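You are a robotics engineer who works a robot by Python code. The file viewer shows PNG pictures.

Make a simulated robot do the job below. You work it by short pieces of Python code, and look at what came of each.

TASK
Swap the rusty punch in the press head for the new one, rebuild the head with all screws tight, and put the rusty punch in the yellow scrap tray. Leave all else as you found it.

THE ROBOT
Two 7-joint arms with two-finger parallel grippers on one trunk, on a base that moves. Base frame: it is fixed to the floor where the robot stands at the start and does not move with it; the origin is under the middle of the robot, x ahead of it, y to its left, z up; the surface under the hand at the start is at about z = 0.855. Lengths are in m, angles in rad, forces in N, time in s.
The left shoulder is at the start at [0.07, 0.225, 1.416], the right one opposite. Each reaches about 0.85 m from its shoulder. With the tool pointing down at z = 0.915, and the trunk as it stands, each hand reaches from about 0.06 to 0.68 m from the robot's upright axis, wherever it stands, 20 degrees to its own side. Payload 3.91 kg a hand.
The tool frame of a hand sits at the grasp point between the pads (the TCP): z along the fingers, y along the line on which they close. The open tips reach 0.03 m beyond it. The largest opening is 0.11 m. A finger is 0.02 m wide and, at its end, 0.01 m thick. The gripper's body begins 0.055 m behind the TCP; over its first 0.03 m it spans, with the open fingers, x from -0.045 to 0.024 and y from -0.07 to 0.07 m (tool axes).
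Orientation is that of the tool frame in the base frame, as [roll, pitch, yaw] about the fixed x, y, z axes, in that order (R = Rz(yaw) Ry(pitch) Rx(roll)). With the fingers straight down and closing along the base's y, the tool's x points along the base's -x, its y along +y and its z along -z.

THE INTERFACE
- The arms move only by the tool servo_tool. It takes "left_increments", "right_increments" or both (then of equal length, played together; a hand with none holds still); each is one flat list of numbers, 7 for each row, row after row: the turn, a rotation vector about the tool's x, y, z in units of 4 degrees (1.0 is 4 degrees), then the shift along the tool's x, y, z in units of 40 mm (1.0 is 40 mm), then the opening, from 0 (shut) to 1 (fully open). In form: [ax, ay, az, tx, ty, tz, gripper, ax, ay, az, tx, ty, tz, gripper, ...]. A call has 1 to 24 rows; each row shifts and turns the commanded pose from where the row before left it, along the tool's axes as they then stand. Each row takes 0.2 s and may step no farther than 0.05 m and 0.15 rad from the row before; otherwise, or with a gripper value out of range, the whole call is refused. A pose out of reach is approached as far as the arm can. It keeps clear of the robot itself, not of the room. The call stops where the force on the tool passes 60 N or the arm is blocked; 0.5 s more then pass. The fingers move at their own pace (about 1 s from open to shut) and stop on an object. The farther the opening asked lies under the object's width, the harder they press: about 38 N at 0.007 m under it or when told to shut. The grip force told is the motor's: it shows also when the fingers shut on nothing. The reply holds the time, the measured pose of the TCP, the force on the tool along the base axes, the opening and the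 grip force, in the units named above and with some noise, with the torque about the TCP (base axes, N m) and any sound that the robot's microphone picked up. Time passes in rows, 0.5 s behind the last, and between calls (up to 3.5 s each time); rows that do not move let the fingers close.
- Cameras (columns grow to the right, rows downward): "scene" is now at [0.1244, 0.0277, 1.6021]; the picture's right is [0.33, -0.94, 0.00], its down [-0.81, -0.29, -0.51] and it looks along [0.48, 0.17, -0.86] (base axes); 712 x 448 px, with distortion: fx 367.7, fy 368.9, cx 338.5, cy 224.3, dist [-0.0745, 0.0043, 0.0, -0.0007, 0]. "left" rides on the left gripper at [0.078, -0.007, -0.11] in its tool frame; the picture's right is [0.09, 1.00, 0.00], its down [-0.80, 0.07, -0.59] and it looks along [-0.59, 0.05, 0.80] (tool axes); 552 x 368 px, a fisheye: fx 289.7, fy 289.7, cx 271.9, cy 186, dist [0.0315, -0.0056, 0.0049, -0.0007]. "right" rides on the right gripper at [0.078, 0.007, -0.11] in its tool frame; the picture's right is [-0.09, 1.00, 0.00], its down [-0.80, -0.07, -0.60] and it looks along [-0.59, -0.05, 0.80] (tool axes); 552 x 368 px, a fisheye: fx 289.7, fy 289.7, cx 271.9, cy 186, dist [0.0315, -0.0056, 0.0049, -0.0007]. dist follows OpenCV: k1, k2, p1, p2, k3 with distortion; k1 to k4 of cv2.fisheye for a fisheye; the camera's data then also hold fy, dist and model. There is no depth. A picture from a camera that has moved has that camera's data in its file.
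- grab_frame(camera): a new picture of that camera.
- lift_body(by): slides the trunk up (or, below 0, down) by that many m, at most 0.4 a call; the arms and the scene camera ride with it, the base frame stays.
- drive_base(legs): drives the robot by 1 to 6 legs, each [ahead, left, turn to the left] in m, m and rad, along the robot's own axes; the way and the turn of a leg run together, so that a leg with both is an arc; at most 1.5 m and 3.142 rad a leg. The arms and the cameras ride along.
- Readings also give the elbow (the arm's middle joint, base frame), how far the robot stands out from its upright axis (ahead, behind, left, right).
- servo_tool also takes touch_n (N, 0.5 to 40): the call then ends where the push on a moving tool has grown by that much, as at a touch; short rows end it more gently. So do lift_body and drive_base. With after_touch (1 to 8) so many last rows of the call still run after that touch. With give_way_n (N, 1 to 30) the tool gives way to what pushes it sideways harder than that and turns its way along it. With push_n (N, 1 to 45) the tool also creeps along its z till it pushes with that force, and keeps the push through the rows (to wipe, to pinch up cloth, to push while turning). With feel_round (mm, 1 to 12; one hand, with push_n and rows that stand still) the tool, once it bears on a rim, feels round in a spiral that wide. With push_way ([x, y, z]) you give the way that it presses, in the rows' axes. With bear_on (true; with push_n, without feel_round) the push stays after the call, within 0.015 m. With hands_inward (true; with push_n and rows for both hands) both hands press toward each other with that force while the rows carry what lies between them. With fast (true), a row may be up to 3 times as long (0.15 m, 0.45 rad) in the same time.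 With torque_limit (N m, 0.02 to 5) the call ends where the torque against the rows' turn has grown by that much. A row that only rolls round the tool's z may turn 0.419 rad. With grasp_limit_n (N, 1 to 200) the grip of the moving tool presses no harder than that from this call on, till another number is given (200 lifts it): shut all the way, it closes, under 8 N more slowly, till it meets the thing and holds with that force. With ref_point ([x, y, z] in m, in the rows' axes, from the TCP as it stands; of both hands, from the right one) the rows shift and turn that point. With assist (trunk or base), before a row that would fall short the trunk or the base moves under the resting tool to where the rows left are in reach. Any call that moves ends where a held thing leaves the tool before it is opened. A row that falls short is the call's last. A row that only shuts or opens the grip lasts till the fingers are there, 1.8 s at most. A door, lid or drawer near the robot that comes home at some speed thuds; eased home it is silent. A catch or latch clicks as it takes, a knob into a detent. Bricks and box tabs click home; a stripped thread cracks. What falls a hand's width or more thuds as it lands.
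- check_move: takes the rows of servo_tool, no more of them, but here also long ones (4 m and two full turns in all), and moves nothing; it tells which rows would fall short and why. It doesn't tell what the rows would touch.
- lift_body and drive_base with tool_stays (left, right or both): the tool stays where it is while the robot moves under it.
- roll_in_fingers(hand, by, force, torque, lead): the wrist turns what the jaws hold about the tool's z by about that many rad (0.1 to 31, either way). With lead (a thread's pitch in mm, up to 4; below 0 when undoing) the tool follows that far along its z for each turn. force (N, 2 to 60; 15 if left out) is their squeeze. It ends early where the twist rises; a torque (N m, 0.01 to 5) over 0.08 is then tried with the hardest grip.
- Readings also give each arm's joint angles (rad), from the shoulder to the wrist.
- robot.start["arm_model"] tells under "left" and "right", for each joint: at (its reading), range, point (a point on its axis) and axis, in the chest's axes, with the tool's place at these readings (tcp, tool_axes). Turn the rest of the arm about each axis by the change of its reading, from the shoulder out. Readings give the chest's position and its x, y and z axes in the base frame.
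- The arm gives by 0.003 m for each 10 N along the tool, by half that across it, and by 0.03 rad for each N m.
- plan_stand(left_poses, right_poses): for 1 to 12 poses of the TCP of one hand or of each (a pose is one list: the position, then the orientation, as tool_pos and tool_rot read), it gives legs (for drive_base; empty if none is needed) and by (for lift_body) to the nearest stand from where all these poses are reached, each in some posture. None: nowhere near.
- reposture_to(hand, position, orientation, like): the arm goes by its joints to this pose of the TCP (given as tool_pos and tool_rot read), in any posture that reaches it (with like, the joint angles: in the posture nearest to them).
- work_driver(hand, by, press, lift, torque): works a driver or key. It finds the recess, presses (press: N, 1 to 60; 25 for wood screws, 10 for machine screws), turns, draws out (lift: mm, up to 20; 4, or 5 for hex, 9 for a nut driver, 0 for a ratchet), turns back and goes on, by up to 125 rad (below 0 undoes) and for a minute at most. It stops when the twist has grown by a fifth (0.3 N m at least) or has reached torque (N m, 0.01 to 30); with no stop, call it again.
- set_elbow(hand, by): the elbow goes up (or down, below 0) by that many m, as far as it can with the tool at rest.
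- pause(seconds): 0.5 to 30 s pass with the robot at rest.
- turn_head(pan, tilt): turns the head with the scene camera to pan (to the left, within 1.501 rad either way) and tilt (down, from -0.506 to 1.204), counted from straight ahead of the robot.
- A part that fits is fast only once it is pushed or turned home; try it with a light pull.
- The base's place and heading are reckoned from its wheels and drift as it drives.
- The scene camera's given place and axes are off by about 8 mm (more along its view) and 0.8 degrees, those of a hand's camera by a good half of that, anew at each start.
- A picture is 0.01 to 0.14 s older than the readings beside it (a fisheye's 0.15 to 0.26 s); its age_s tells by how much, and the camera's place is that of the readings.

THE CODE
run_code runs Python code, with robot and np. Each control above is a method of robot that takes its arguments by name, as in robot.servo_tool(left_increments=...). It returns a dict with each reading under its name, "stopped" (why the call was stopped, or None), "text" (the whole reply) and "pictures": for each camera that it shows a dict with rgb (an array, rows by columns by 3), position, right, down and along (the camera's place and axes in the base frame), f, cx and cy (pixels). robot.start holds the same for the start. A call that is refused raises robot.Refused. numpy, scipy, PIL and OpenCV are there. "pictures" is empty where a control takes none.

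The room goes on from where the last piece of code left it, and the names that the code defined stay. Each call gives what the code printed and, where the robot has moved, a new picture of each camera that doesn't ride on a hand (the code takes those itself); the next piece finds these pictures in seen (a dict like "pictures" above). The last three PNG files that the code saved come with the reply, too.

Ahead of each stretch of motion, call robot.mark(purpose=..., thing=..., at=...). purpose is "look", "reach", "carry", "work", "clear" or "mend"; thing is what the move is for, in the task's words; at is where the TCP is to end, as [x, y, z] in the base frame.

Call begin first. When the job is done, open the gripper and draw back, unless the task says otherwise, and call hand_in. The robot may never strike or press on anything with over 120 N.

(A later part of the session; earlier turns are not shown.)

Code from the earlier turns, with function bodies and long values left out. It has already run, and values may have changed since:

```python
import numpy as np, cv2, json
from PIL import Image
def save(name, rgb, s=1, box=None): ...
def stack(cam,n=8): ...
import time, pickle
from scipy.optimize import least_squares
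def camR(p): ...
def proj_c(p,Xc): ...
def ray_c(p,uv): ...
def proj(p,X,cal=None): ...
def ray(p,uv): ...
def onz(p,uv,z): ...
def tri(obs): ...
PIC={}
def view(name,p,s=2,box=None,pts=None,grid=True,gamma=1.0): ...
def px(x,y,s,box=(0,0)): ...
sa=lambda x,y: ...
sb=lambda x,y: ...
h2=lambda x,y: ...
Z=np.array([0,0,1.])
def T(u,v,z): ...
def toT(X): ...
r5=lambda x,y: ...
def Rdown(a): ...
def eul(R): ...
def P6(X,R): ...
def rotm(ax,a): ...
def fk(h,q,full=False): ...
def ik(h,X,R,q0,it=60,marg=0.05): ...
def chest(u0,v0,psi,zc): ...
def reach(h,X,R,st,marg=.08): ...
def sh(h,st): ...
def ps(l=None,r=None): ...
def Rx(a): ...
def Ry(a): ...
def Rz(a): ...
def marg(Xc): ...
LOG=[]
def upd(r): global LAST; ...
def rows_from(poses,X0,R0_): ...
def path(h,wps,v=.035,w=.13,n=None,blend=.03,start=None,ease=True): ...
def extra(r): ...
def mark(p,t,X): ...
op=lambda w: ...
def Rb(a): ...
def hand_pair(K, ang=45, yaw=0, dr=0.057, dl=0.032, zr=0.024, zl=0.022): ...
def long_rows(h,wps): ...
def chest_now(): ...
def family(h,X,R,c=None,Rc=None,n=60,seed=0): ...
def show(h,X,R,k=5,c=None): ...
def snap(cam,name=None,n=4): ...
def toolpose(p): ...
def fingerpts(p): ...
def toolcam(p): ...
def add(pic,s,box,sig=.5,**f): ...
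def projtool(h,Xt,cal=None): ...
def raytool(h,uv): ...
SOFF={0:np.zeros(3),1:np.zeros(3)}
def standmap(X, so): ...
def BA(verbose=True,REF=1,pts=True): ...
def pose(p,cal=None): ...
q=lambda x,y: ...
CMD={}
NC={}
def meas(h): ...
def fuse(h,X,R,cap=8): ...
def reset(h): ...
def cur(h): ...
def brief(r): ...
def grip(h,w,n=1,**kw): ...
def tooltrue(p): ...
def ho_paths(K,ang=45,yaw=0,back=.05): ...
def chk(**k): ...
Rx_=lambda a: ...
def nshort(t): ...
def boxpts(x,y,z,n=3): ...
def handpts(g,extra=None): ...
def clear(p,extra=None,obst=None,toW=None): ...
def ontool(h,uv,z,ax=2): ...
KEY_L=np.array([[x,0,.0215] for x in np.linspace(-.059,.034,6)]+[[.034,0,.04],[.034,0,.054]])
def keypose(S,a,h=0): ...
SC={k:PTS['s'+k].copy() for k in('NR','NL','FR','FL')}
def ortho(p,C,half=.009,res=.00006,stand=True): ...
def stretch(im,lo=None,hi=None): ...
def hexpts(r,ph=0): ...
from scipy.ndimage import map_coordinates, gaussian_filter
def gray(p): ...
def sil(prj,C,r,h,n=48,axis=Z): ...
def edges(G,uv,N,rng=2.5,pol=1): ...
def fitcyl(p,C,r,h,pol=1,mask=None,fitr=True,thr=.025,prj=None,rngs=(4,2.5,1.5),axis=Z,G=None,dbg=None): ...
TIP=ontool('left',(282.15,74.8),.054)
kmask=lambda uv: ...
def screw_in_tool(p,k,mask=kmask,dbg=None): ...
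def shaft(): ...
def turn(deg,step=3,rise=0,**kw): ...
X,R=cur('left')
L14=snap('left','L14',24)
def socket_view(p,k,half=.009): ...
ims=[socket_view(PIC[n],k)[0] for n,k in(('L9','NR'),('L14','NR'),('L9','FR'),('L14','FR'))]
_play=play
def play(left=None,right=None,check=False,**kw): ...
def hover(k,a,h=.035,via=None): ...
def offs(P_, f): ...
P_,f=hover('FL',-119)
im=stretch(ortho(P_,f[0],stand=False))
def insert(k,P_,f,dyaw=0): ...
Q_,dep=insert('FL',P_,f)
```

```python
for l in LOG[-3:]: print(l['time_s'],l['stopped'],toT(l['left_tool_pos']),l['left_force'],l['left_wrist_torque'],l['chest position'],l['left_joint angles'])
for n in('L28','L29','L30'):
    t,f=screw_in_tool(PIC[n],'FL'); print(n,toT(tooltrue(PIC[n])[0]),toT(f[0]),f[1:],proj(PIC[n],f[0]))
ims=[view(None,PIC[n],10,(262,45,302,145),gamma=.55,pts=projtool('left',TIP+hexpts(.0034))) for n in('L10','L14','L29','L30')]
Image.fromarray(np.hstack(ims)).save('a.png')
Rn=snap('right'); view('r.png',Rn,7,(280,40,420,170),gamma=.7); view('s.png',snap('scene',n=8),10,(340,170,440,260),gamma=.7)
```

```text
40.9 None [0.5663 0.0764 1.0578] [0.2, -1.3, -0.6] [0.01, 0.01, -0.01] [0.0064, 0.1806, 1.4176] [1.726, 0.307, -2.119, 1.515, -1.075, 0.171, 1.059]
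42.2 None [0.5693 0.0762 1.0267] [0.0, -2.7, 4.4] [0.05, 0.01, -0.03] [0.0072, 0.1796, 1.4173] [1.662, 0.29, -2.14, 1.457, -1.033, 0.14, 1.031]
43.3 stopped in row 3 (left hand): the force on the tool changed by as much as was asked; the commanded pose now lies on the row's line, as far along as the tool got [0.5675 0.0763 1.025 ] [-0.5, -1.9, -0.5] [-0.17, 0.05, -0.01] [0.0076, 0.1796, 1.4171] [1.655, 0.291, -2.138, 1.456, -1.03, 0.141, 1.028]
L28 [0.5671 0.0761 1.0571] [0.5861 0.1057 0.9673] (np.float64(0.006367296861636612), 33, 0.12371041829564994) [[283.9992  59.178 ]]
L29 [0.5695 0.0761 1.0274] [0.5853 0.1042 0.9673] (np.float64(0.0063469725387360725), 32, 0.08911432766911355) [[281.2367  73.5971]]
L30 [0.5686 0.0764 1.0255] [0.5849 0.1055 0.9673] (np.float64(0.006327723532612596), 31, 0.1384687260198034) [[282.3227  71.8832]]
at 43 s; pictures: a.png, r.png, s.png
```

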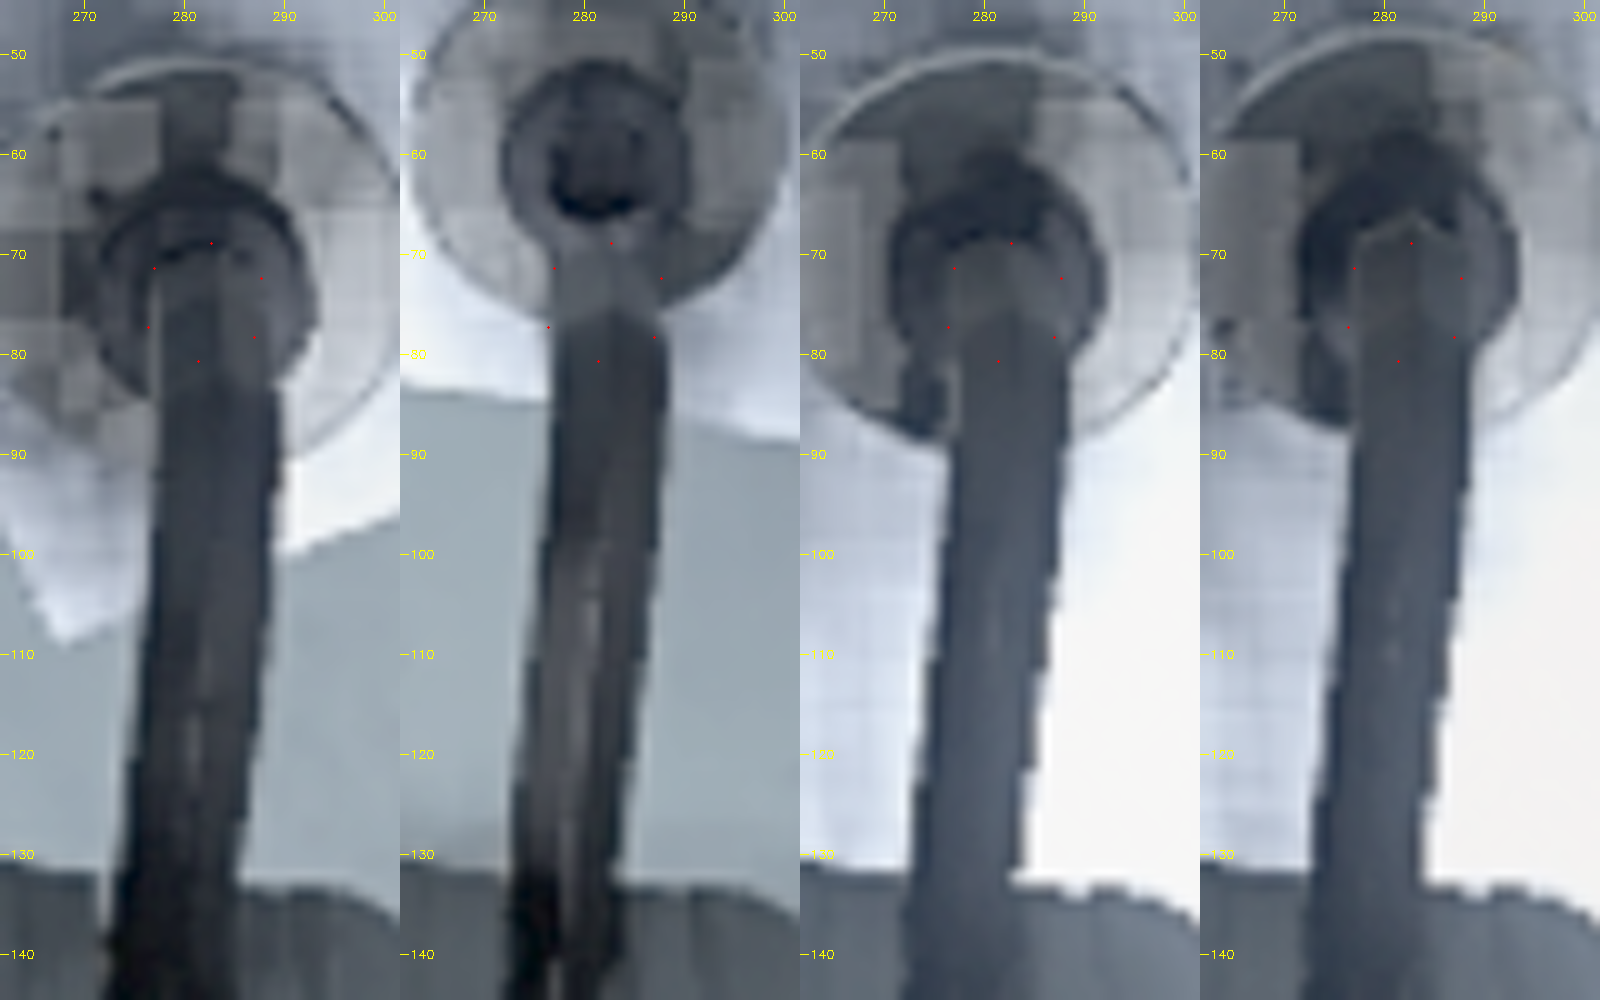

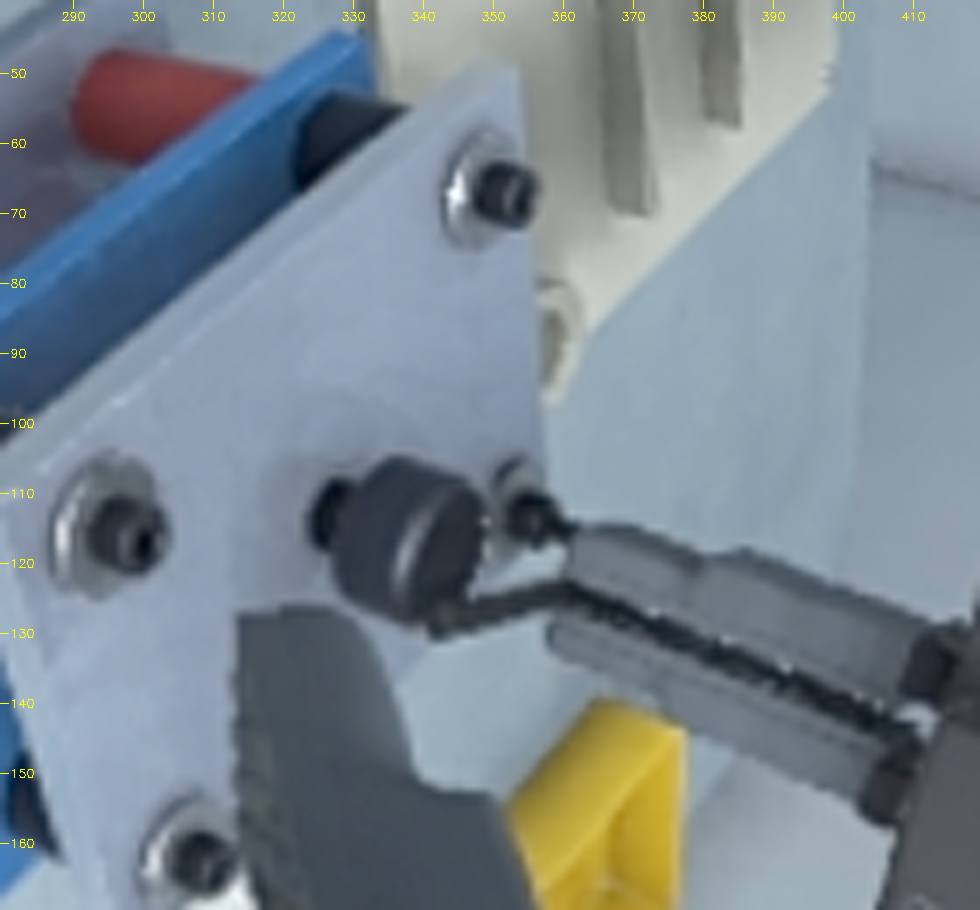

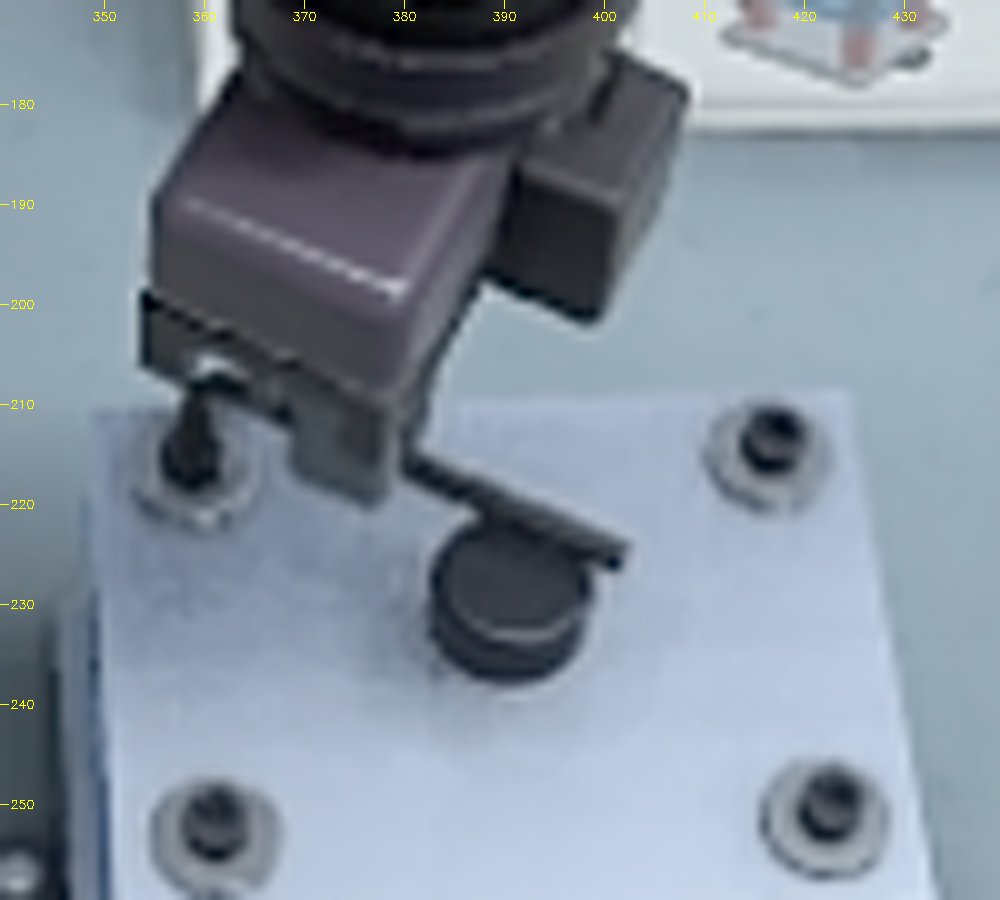

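```python
Sn=snap('scene','S30',12); Rn=snap('right','R30',12)
Xl,Rl=tooltrue(PIC['L30']); Xl=(Xl+meas('left')[0])/2
def relocal(p,ks,mask=None):
    """refine a picture's pose on the screw heads (translation only across the view)"""
    e=[]
    for k in ks:
        f=fitcyl(p,standmap(SC[k],SOFF[p['stand']])[0],.0064,.008,fitr=False)
        if f: e.append(proj(p,f[0])[0]-proj(p,standmap(SC[k],SOFF[p['stand']]))[0])
    return np.array(e)
print(relocal(Sn,['NR','NL','FR']),relocal(Rn,['NR','NL','FR']))
def onplane(p,uv,X,n):
    o,d=ray(p,uv); t=((X-o)@n)/(d@n); return (o+d*t[:,None]).squeeze()
es=relocal(Sn,['NR','NL','FR']).mean(0); er=relocal(Rn,['NR','NL','FR']).mean(0)
fs=px(625,557,10,(340,170))-es; fr=px(432,632,7,(280,40))-er
E,e=tri([(Sn,fs),(Rn,fr)]); print('free end',Rl.T@(E-Xl),e)
print('plane s',Rl.T@(onplane(Sn,fs,Xl,Rl[:,1])-Xl),'near',Rl.T@(onplane(Sn,px(410,462,10,(340,170))-es,Xl,Rl[:,1])-Xl))
K0=np.array([[x,0,.0215] for x in np.linspace(-.059,.025,8)]+[[.033,0,z] for z in(.034,.044,.054)]); FT=np.array([[a,b,.0295] for a in(-.0095,.0095) for b in(-.013,.013)])
W=Xl+np.vstack([K0,FT])@Rl.T
a=view(None,Sn,14,(350,195,410,240),gamma=.7,pts=proj(Sn,W)+es); b=view(None,Rn,14,(330,100,390,145),gamma=.7,pts=proj(Rn,W)+er)
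Image.fromarray(np.vstack([a,b])).save('a.png')
```

```text
[[ 0.3049 -0.8726]
 [ 0.0899 -0.9179]
 [ 0.212  -0.6775]] [[ 0.5002 -0.1325]
 [ 0.3242  0.0795]
 [-0.3847  0.0285]]
free end [-0.0565  0.0015  0.0312] [array([ 0.2, -0.3]), array([-0.1, -0.5])]
plane s [-0.0566  0.      0.0302] near [-0.0113  0.      0.0296]
at 43 s; pictures: a.png
```

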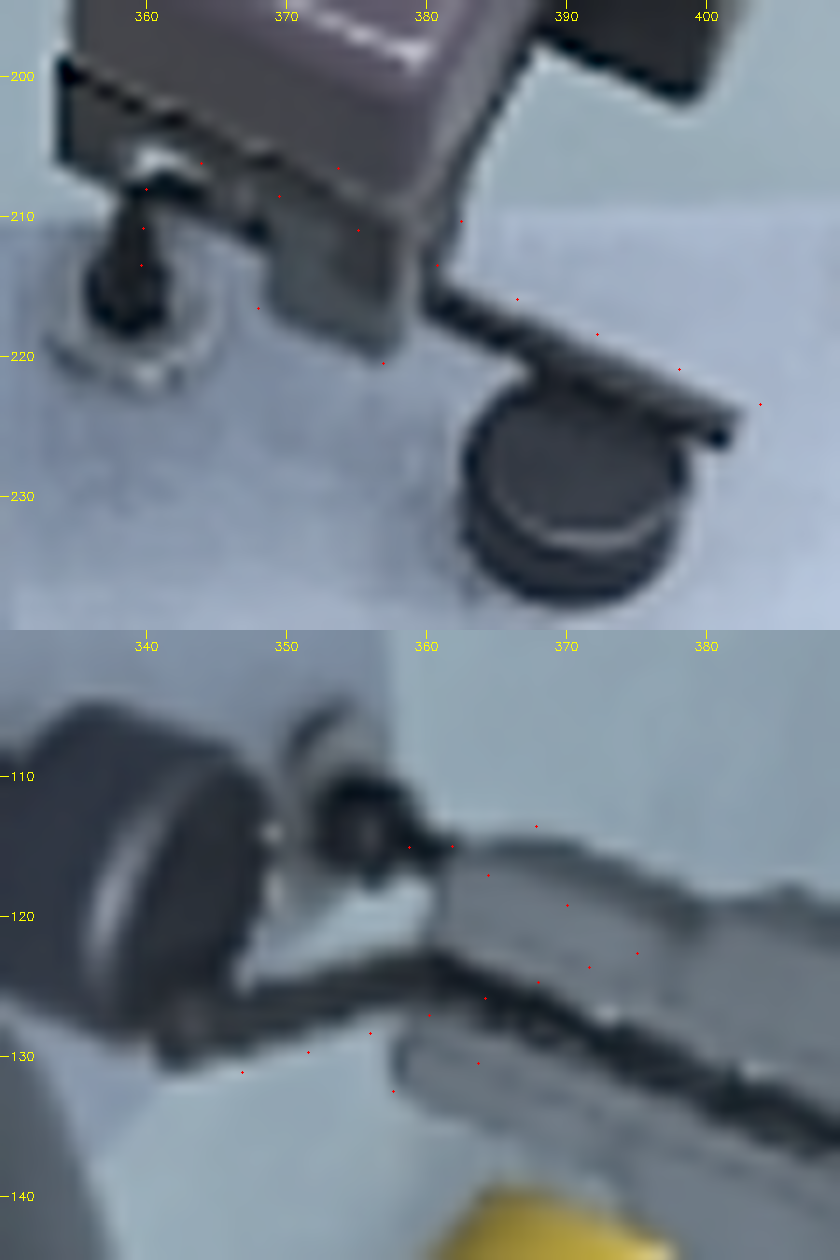

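```python
reset('left'); fuse('left',*tooltrue(PIC['L30']))
X,R=cur('left'); Xg=X+R@np.array([.015,0,.013])
mark('mend','hex key',Xg)
g=op(.0095)
p=[(X,R,g)]*3+[(a,b,g) for a,b,c in path('left',[(X+R@np.array([.004,0,.009]),),(Xg,)],v=.005)]
r=play(left=p,free=False)
L31=snap('left','L31',8); S31=snap('scene','S31',12); R31=snap('right','R31',12)
a=view(None,S31,14,(345,195,410,240),gamma=.7); b=view(None,R31,14,(330,100,395,145),gamma=.7)
Image.fromarray(np.vstack([a,b])).save('a.png'); view('l.png',L31,7,(235,60,330,220),gamma=.6)
```

```text
t=46.2 stopped=None
 l T[0.5763 0.0925 1.012 ] err[ 1.1  3.1 -0.2]/[ 0.3 -0.2 -0. ] yaw -118.8 z[-0.001 -0.001 -1.   ] F[-0.3  0.2 -0.3] M[0.03 0.05 0.03] op 0.0096 gf 0
 r T[ 0.3967 -0.1443  1.0901] err[ 1.7 -0.7 -0.1]/[ 0.2 -0.   0.3] yaw -16.2 z[ 0.239  0.668 -0.705] F[-0.4  0.8  0.9] M[0.   0.01 0.  ] op 0.0295 gf 0 {"left joints allow a turn about the tool's z of": [4.189, -2.269]}
at 46 s; pictures: scene, a.png, l.png
```

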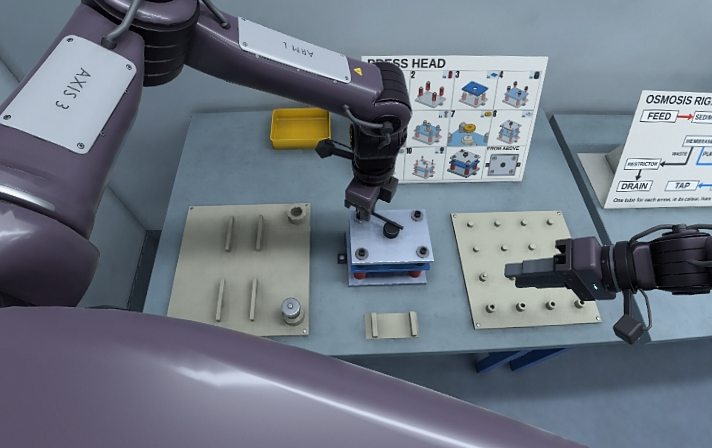

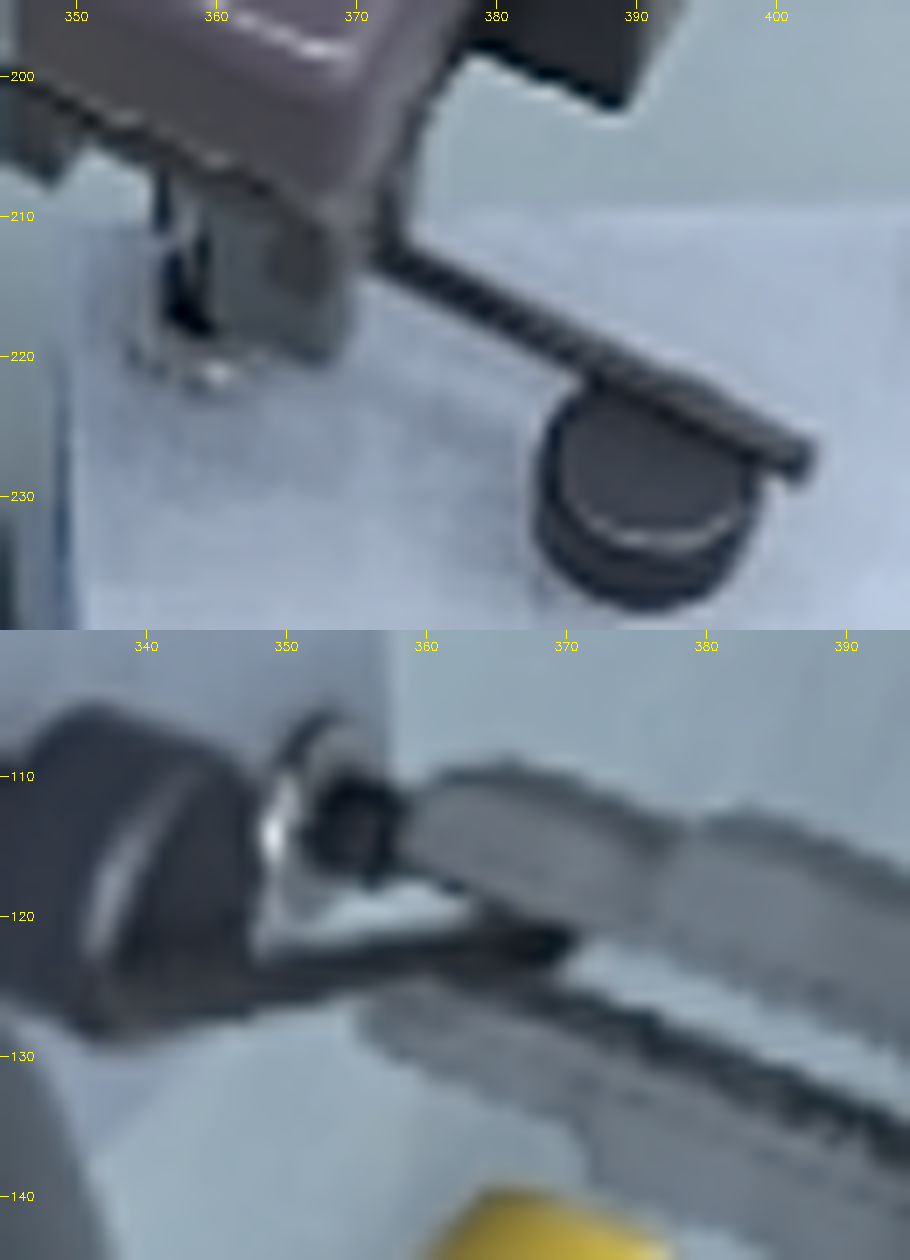

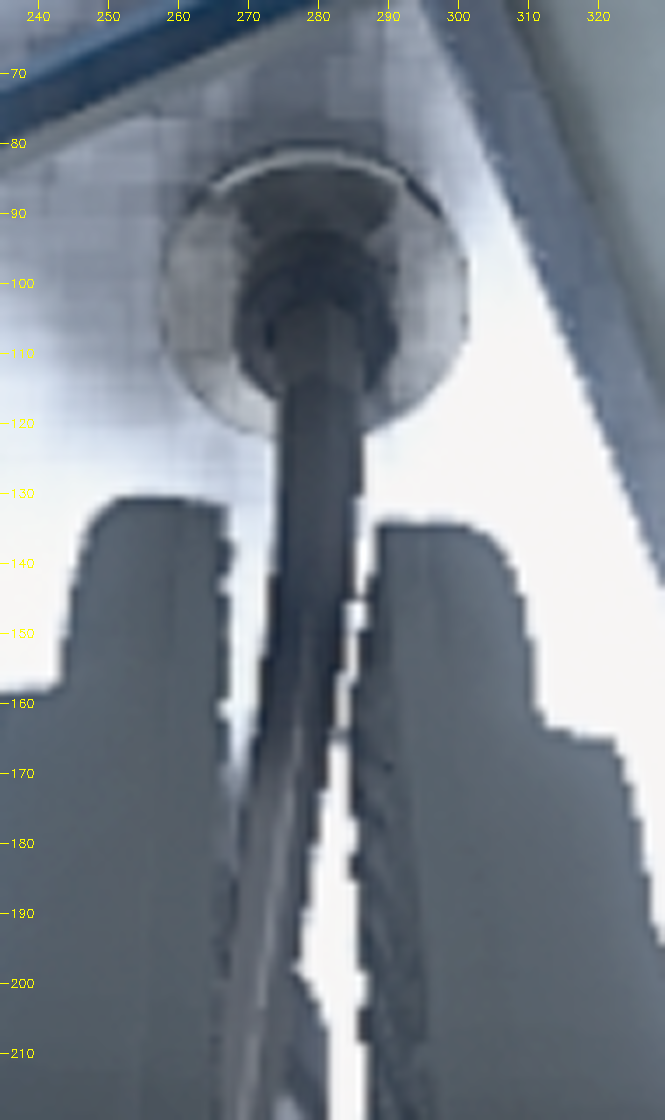

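```python
def lean(Sp,uv_free,k,depth=.0045):
    es=relocal(Sp,[j for j in SC if j!=k]).mean(0)
    B=SC[k]-depth*Z
    def res(x):
        Rk=Rdown(x[0])@rotm([0,1,0],np.radians(x[1])); return proj(Sp,B+Rk@np.array([-.0912,0,-.0325]))[0]+es-uv_free
    o=least_squares(res,[-119,0]); Rk=Rdown(o.x[0])@rotm([0,1,0],np.radians(o.x[1])); return o.x,toT(B+Rk@np.array([-.0912,0,-.0325]))
view('a.png',S31,24,(380,215,410,240),gamma=.7); view('b.png',Sn,24,(380,215,410,240),gamma=.7)
print(lean(S31,px(806,462,14,(345,195)),'FL'),lean(Sn,px(730,428,14,(350,195)),'FL'))
# key line in left picture
for xy in[(320,420),(316,560),(300,700),(272,850),(248,1080)]:
    print(ontool('left',px(*xy,7,(235,60)),.02))
t,f=screw_in_tool(L31,'FL',mask=lambda uv:(np.abs(uv[:,0]-280)<8)&(uv[:,1]>105)); print(t,f[1:],toT(tooltrue(L31)[0]))
```

```text
(array([-120.2703,    2.2703]), array([0.5381, 0.0267, 0.9917])) (array([-119.3066,   -0.8858]), array([0.5403, 0.0275, 0.9967]))
[ 0.0202 -0.0002  0.02  ]
[0.0097 0.0007 0.02  ]
[-0.0016  0.0007  0.02  ]
[-0.0149 -0.      0.02  ]
[-0.0382  0.0002  0.02  ]
[0.0165 0.0005 0.0456] (np.float64(0.006454293028298414), 35, 0.10953126797792596) [0.5775 0.0925 1.0129]
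at 46 s; pictures: a.png, b.png
```

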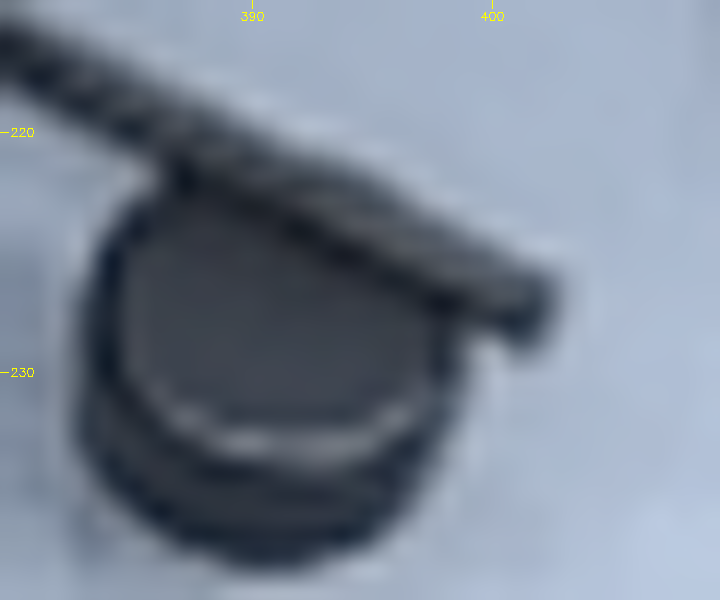

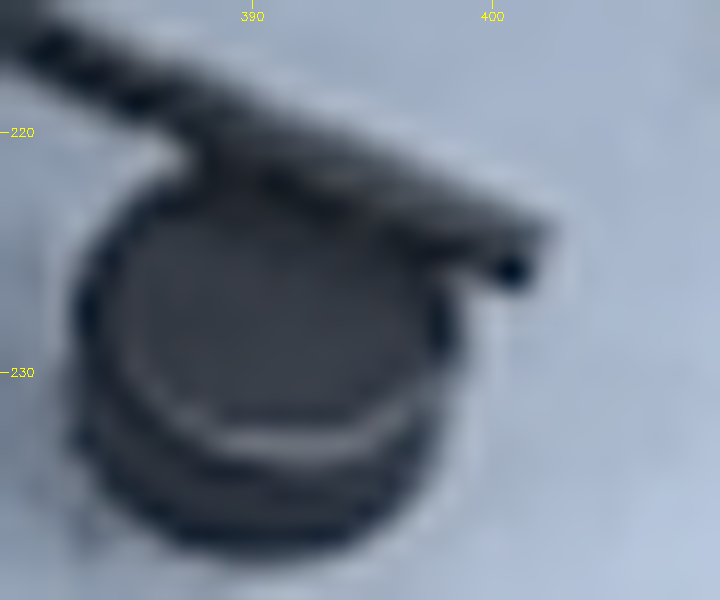

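```python
fuse('left',*tooltrue(L31))
TIP=np.array([.0166,.0003,.0498])
def about(X,R,axis,deg,P_=None):
    P_=TIP if P_ is None else P_
    Rn=R@rotm(axis,np.radians(deg)); return X+R@P_-Rn@P_,Rn
X,R=cur('left'); X=X+R@np.array([0,.0003,0]); Xa,Ra=about(X,R,[0,1,0],2.3)
p=[(Xa,Ra,op(.008))]+[(Xa,Ra,0)]*4+[(*about(X,R,[0,1,0],1.1),0),(X,R,0),(X,R,0),(X,R,0)]
r=play(left=p,free=False); print(shaft())
L32=snap('left','L32',8); S32=snap('scene','S32',12)
view('a.png',S32,24,(380,215,410,240),gamma=.7); view('l.png',L32,7,(235,60,330,220),gamma=.6)
```

```text
t=48.2 stopped=None
 l T[0.5776 0.0915 1.0122] err[ 1.4  1.2 -0.2]/[ 0.3 -0.4 -0.1] yaw -118.9 z[ 0.004  0.001 -1.   ] F[ 0.6 -1.3  0.9] M[-0.02 -0.05 -0.03] op 0.0047 gf 38
 r T[ 0.3965 -0.1445  1.0902] err[ 1.5 -0.9 -0. ]/[ 0.2 -0.   0.3] yaw -16.2 z[ 0.239  0.668 -0.705] F[0.  0.  1.1] M[-0.02 -0.    0.  ] op 0.0295 gf 0 {'left_mean force': [0.56, -0.82, 0.52], 'right_mean force': [-0.07, -0.25, 0.24], "left joints allow a turn about the tool's z of": [4.189, -2.269]}
(np.float64(-0.010510736783217824), array([-0.8312,  1.1446, -0.8995]), array([0.0078, 0.0341, 0.0106]))
at 48 s; pictures: scene, a.png, l.png
```

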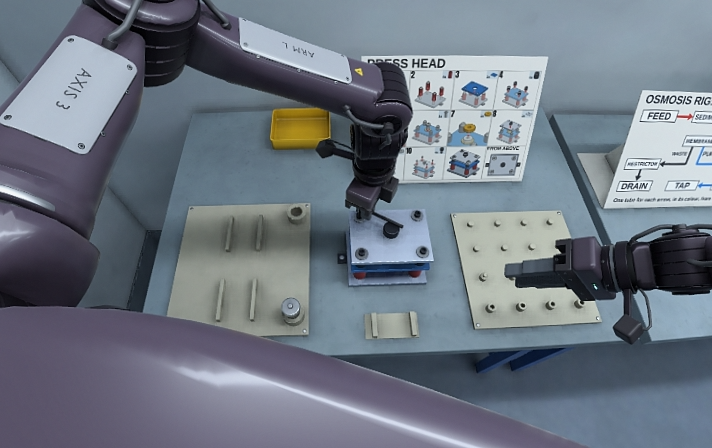

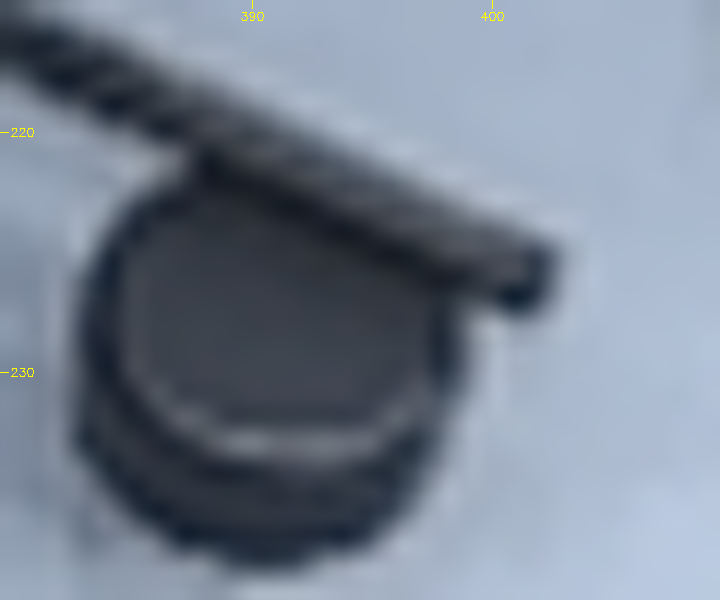

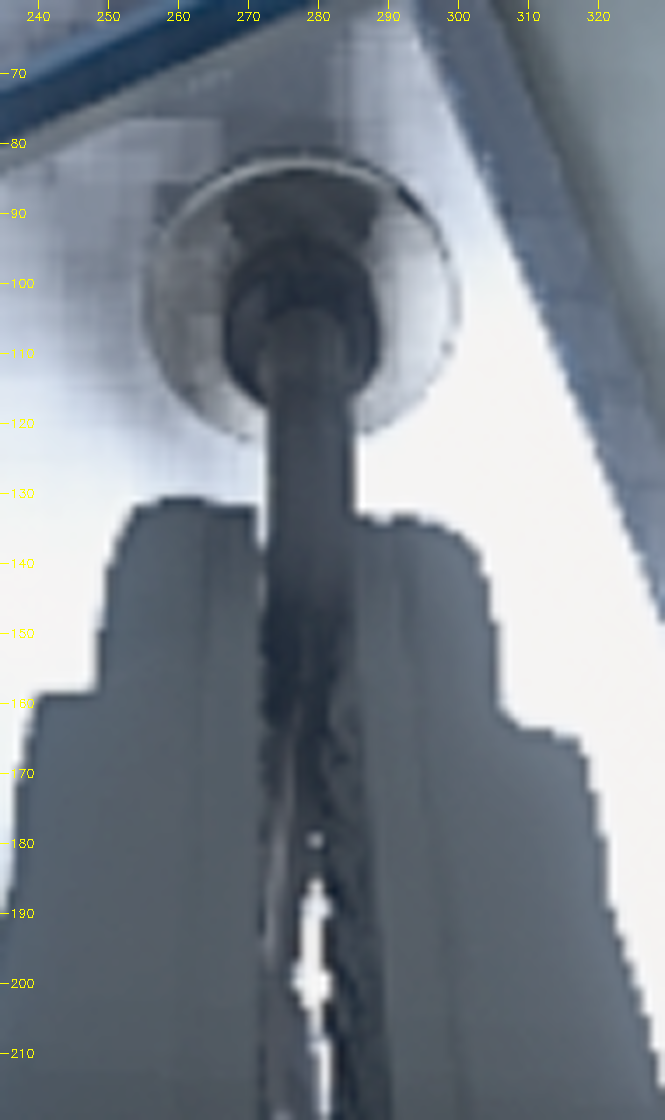

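```python
kmask=lambda uv:(np.abs(uv[:,0]-279)<8.5)&(uv[:,1]>101)
def screw_in_tool(p,k,mask=None,dbg=None):
    f=fitcyl(p,standmap(SC[k],SOFF[p['stand']])[0],.0064,.008,mask=mask or kmask,dbg=dbg); X,R=tooltrue(p)
    return R.T@(f[0]-X),f
t,f=screw_in_tool(L32,'FL'); print(t,f[1:],proj(L32,f[0]))
TIP=np.array([t[0],t[1],.0498])
mark('work','screw',cur('left')[0])
tot=0
for i in range(6):
    r=turn(9,1,torque_limit=.2)
    if not r['stopped']: break
```

```text
[ 0.0155 -0.0005  0.0468] (np.float64(0.006379530814366756), 30, 0.07055120311648262) [[277.6484 108.4868]]
yaw -110.0 turned 8.7  Tz -0.11  F(tool) [-2.2 -1.6 -1.7] Mtip(tool) [-0.02 -0.17  0.11] op 0.0047 gf 38 z 1.0130  {}
at 51 s; pictures: scene
```

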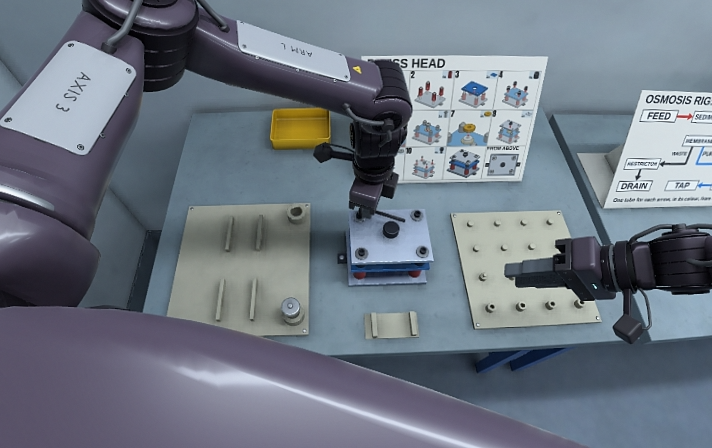

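```python
for i in range(2):
    r=turn(12,2,torque_limit=.15)
    if r['stopped']: break
print(r['text'][-300:])
L33=snap('left','L33',8); view('l.png',L33,7,(235,60,330,220),gamma=.6)
```

```text
yaw -98.1 turned 11.7  Tz -0.09  F(tool) [-1.6  3.3 -1.7] Mtip(tool) [ 0.13 -0.07  0.09] op 0.0047 gf 38 z 1.0128  {}
yaw -86.4 turned 11.4  Tz -0.03  F(tool) [ 1.   1.6 -4.4] Mtip(tool) [ 0.12 -0.14  0.04] op 0.0047 gf 38 z 1.0135  {}
up): [-0.913, 0.027]
robot x, y, heading: [0.0021, 0.1827, -0.001]
stands out: [0.581, 0.265, 0.384, 0.564]
chest position: [0.0071, 0.1808, 1.4223]
chest axes: [[1.0, -0.0005, -0.0037], [0.0005, 1.0, 0.0011], [0.0037, -0.0011, 1.0]]
head pan, tilt: [0.34, 1.033]
stops so far: 1, the hardest at 64 N
at 54 s; pictures: scene, l.png
```

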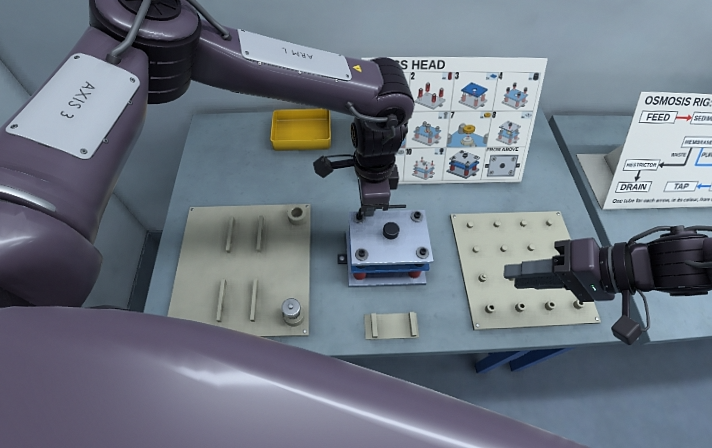

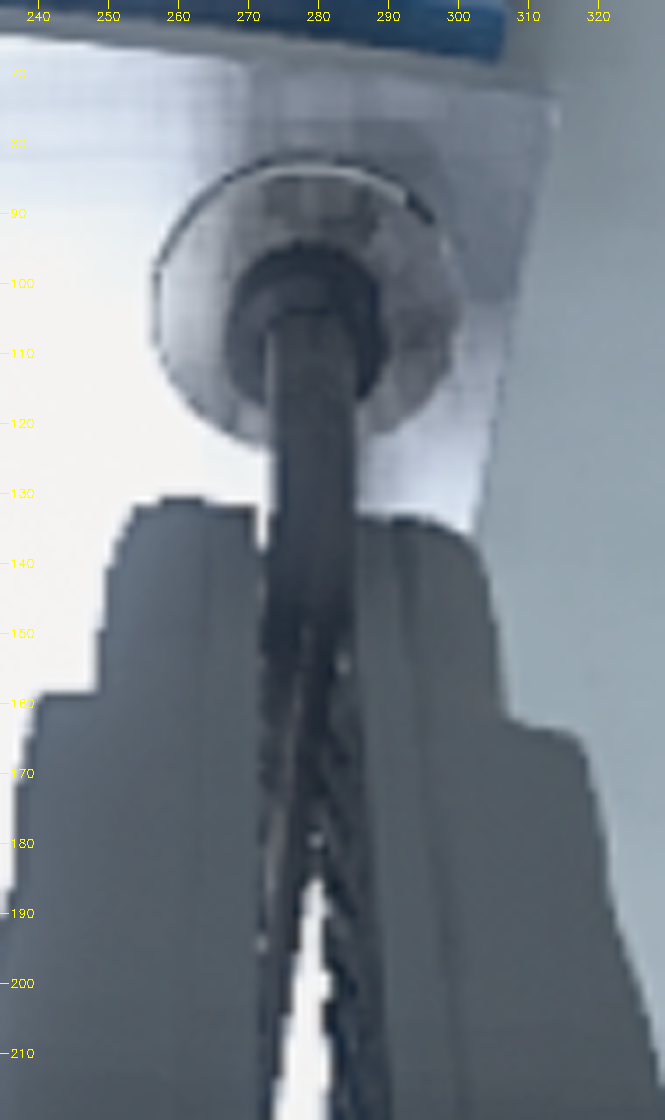

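```python
def withdraw(back=-3.5,h=.008):
    X,R=cur('left'); mark('clear','screw',X+.035*Z)
    Xa,Ra=about(X,R,[0,0,-1],back)
    p=[(*about(X,R,[0,0,-1],back/2),0),(Xa+.0005*Z,Ra,0)]+[(Xa+(.0005+h*i/6)*Z,Ra,0) for i in range(1,7)]
    r=play(left=p,touch_n=7,free=False,quiet=True)
    print('withdraw',r['stopped'],'rose %.4f'%(meas('left')[0][2]-X[2]),[np.round(x,2) for x in shaft()]); return r
r=withdraw()
L34=snap('left','L34',8); view('l.png',L34,10,(250,70,310,170),gamma=.6,pts=projtool('left',TIP+hexpts(.0034)))
```

```text
withdraw None rose 0.0086 [np.float64(-0.01), array([0.34, 0.24, 0.1 ]), array([0.04, 0.02, 0.01])]
at 56 s; pictures: scene, l.png
```

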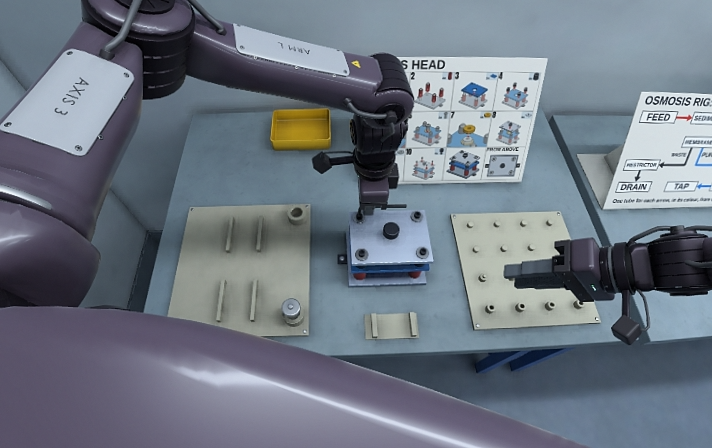

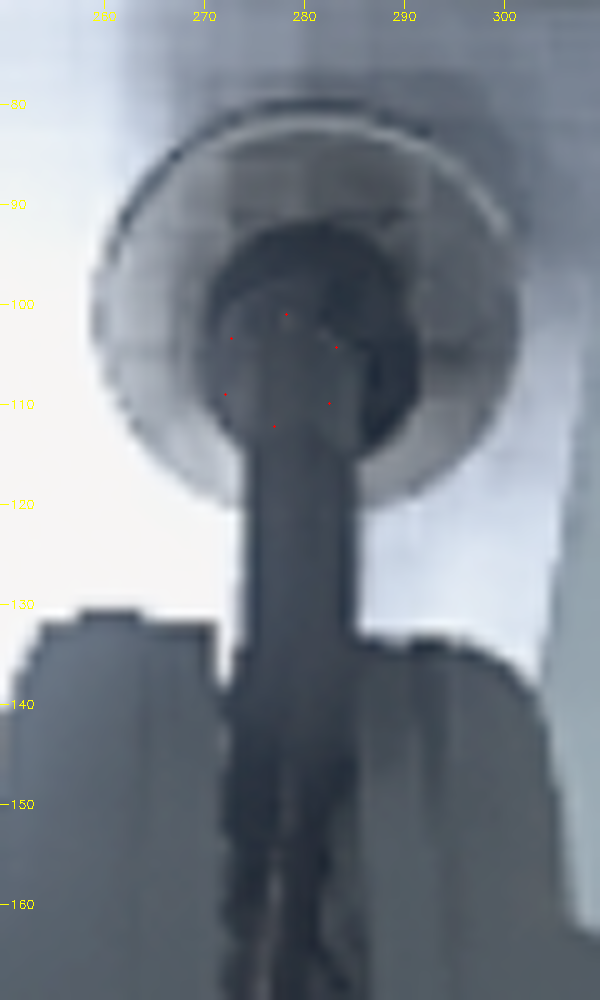

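```python
KEY_L=np.array([[x,0,.0175] for x in np.linspace(-.076,.016,7)]+[[.016,0,.035],[.016,0,.05]])
X,R=cur('left')
P_,f=hover('NL',-119,h=.03,via=[(X+.02*Z,R,0)])
im=stretch(ortho(P_,f[0],stand=False)); Image.fromarray(np.hstack([cv2.resize(im,(840,840)),view(None,P_,14,(255,68,305,128),gamma=.55,pts=projtool('left',TIP+hexpts(.0034)))])).save('a.png'); print(offs(P_,f))
```

```text
L40 NL clear {'head': (0.01, 0), 'knob': (0.026, 0)} offset [-0.0027 -0.0012  0.0304] fit [0.5001 0.1048 0.9677] (np.float64(0.006276717935184924), 38, 0.120316760730495) z cam/read/cmd 1.0478 1.0494 1.0479
[-0.0027 -0.0012  0.0304]
at 58 s; pictures: scene, a.png
```

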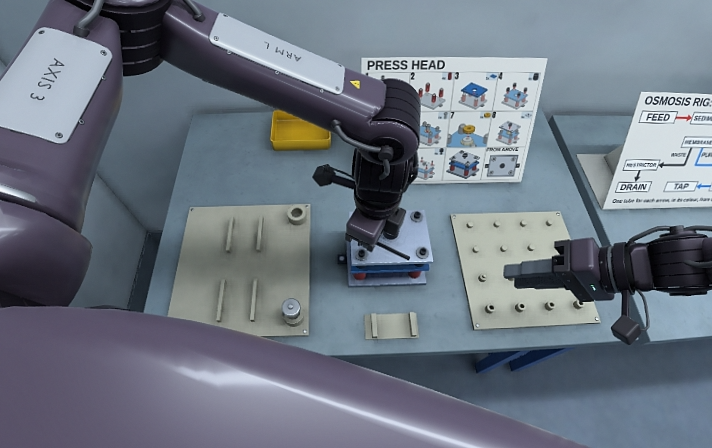

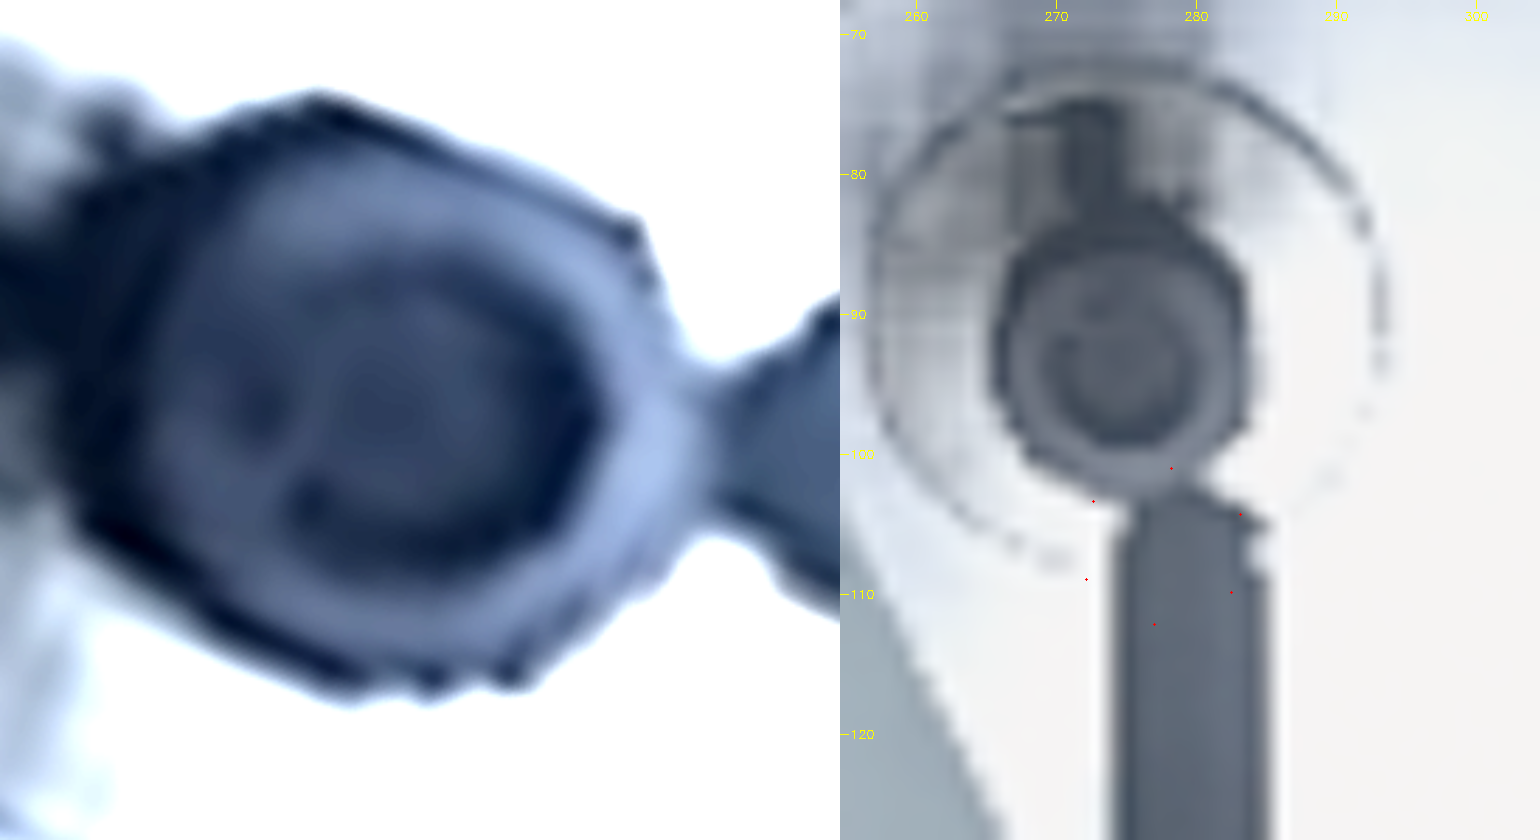

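```python
def hexfit(p,C,mask=None,af=.0064,dep=.005,ret=False,rad=.0053):
    """angle (deg, CCW from +U, mod 60) of a socket corner; C = head top centre in that picture's stand coords"""
    uv0=proj(p,C)[0]; u0,v0=int(uv0[0])-14,int(uv0[1])-14; ss=4; n=29
    g=(np.arange(n*ss)+.5)/ss-.5; UU,VV=np.meshgrid(u0+g,v0+g); uv=np.c_[UU.ravel(),VV.ravel()]
    o,d=ray(p,uv); t=(C[2]-o[2])/d[:,2]; Pt=toT(o+d*t[:,None]-C)[:,:2]; dd=toT(d); sl=dd[:,:2]/-dd[:,2:3]
    if u0<0 or v0<0: return None
    I=(p['rgb'][v0:v0+n,u0:u0+n].astype(float).mean(2)/255)
    dn=lambda a:gaussian_filter(a.reshape(n*ss,n*ss).astype(float),.55*ss).reshape(n,ss,n,ss).mean((1,3))
    rr=dn(np.hypot(*Pt.T)); ok=rr<rad
    if mask is not None:
        a,b=np.meshgrid(u0+np.arange(n),v0+np.arange(n)); ok&=~mask(np.c_[a.ravel(),b.ravel()]).reshape(n,n)
    def cost(ph,cx,cy):
        a=np.radians(ph+30)+np.arange(6)*np.pi/3; Nn=np.c_[np.cos(a),np.sin(a)]; Q=Pt-[cx,cy]
        h=af/2-Q@Nn.T; ins=(h>0).all(1); s=sl@Nn.T; tt=np.where(s>1e-6,h/np.maximum(s,1e-6),9); j=tt.argmin(1); wall=ins&(tt.min(1)<dep)
        cols=[~ins,(~ins)*Pt[:,0]/.005,(~ins)*Pt[:,1]/.005,ins&~wall,wall]+[.5*(wall&(j==i)) for i in range(6)]
        A=np.stack([dn(c)[ok] for c in cols],1); lam=np.diag([0,0,0,1e-3,1e-3]+[.15]*6)
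        w=np.linalg.solve(A.T@A+lam+1e-9*np.eye(11),A.T@I[ok]); return ((A@w-I[ok])**2).sum()+w@lam@w
    phs=np.arange(0,60,5.); offs_=[(a,b) for a in(-3e-4,0,3e-4) for b in(-3e-4,0,3e-4)]
    cs=np.array([min(cost(ph,*o_) for o_ in offs_) for ph in phs]); cs=np.log(cs)
    z=(cs*np.exp(1j*np.radians(phs*6))).mean(); ang=(np.degrees(np.angle(-z))/6+30)%60-30
    return round(ang,1),round(2*abs(z),2)
def hexang(n,k,mask=None):
    p=PIC[n]; f=fitcyl(p,standmap(SC[k],SOFF[p['stand']])[0],.0064,.008,mask=mask)
    return hexfit(p,f[0],mask) if f else None
old=lambda uv:(np.abs(uv[:,0]-282.5)<7)&(uv[:,1]>68.5)
t0=time.time()
print('NR',[hexang('L9','NR',old),hexang('R3','NR'),hexang('R1','NR'),hexang('R0','NR'),hexang('R9','NR')],'after',hexang('L14','NR',old),hexang('R30','NR'))
print('FR',[hexang('L14','FR'),hexang('L9','FR'),hexang('R1','FR'),hexang('R30','FR')])
print('FL',[hexang('L28','FL',old),hexang('R0','FL')])
print('NL',[hexang('L40','NL',kmask),hexang('R1','NL'),hexang('L0','NL'),hexang('R6','NL'),hexang('R0','NL')],time.time()-t0)
```

```text
NR [(np.float64(-13.8), np.float64(0.08)), (np.float64(6.7), np.float64(0.1)), (np.float64(7.3), np.float64(0.11)), (np.float64(-0.3), np.float64(0.02)), (np.float64(27.6), np.float64(0.04))] after (np.float64(13.9), np.float64(0.05)) (np.float64(-21.5), np.float64(0.03))
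FR [(np.float64(-3.3), np.float64(0.03)), (np.float64(-0.8), np.float64(0.19)), (np.float64(14.2), np.float64(0.07)), (np.float64(15.5), np.float64(0.11))]
Traceback (most recent call last):
  File "code59", line 25, in hexang
    return hexfit(p,f[0],mask) if f else None
           ~~~~~~^^^^^^^^^^^^^
  File "code59", line 20, in hexfit
    cs=np.array([min(cost(ph,*o_) for o_ in offs_) for ph in phs]); cs=np.log(cs)
                 ~~~^^^^^^^^^^^^^^^^^^^^^^^^^^^^^^
  File "code59", line 20, in <genexpr>
    cs=np.array([min(cost(ph,*o_) for o_ in offs_) for ph in phs]); cs=np.log(cs)
                     ~~~~^^^^^^^^
  File "code59", line 18, in cost
    w=np.linalg.solve(A.T@A+lam+1e-9*np.eye(11),A.T@I[ok]); return ((A@w-I[ok])**2).sum()+w@lam@w
                                                    ~^^^^
IndexError: boolean index did not match indexed array along axis 1; size of axis is 28 but size of corresponding boolean axis is 29
at 58 s; pictures: none, as the robot has not moved
```

```python
def sview(n,k,mask=None,half=.008,sz=300):
    p=PIC[n]; C=standmap(SC[k],SOFF[p['stand']])[0]; uv=proj(p,C)[0]
    if not(12<uv[0]<p['rgb'].shape[1]-12 and 10<uv[1]<p['rgb'].shape[0]-12): return np.zeros((sz,sz,3),np.uint8)
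    f=fitcyl(p,C,.0064,.008,mask=mask); im=cv2.resize(stretch(ortho(p,f[0] if f else C,half,stand=False)),(sz,sz)); cv2.putText(im,n+k,(3,14),0,.5,(255,0,0),1); return im
Image.fromarray(np.vstack([np.hstack([sview(n,'NL') for n in('L28','L29','L31','L33','L34')]),np.hstack([sview('L40',k,kmask if k=='NL' else None) for k in('NL','FL','NR','FR')]+[sview('R1','NL')]),np.hstack([sview(n,'FR') for n in('L28','L11','L12','L13','L14')])])).save('a.png')
view('l.png',PIC['L40'],2.5,gamma=.7)
```

```text
at 58 s; pictures: a.png, l.png
```

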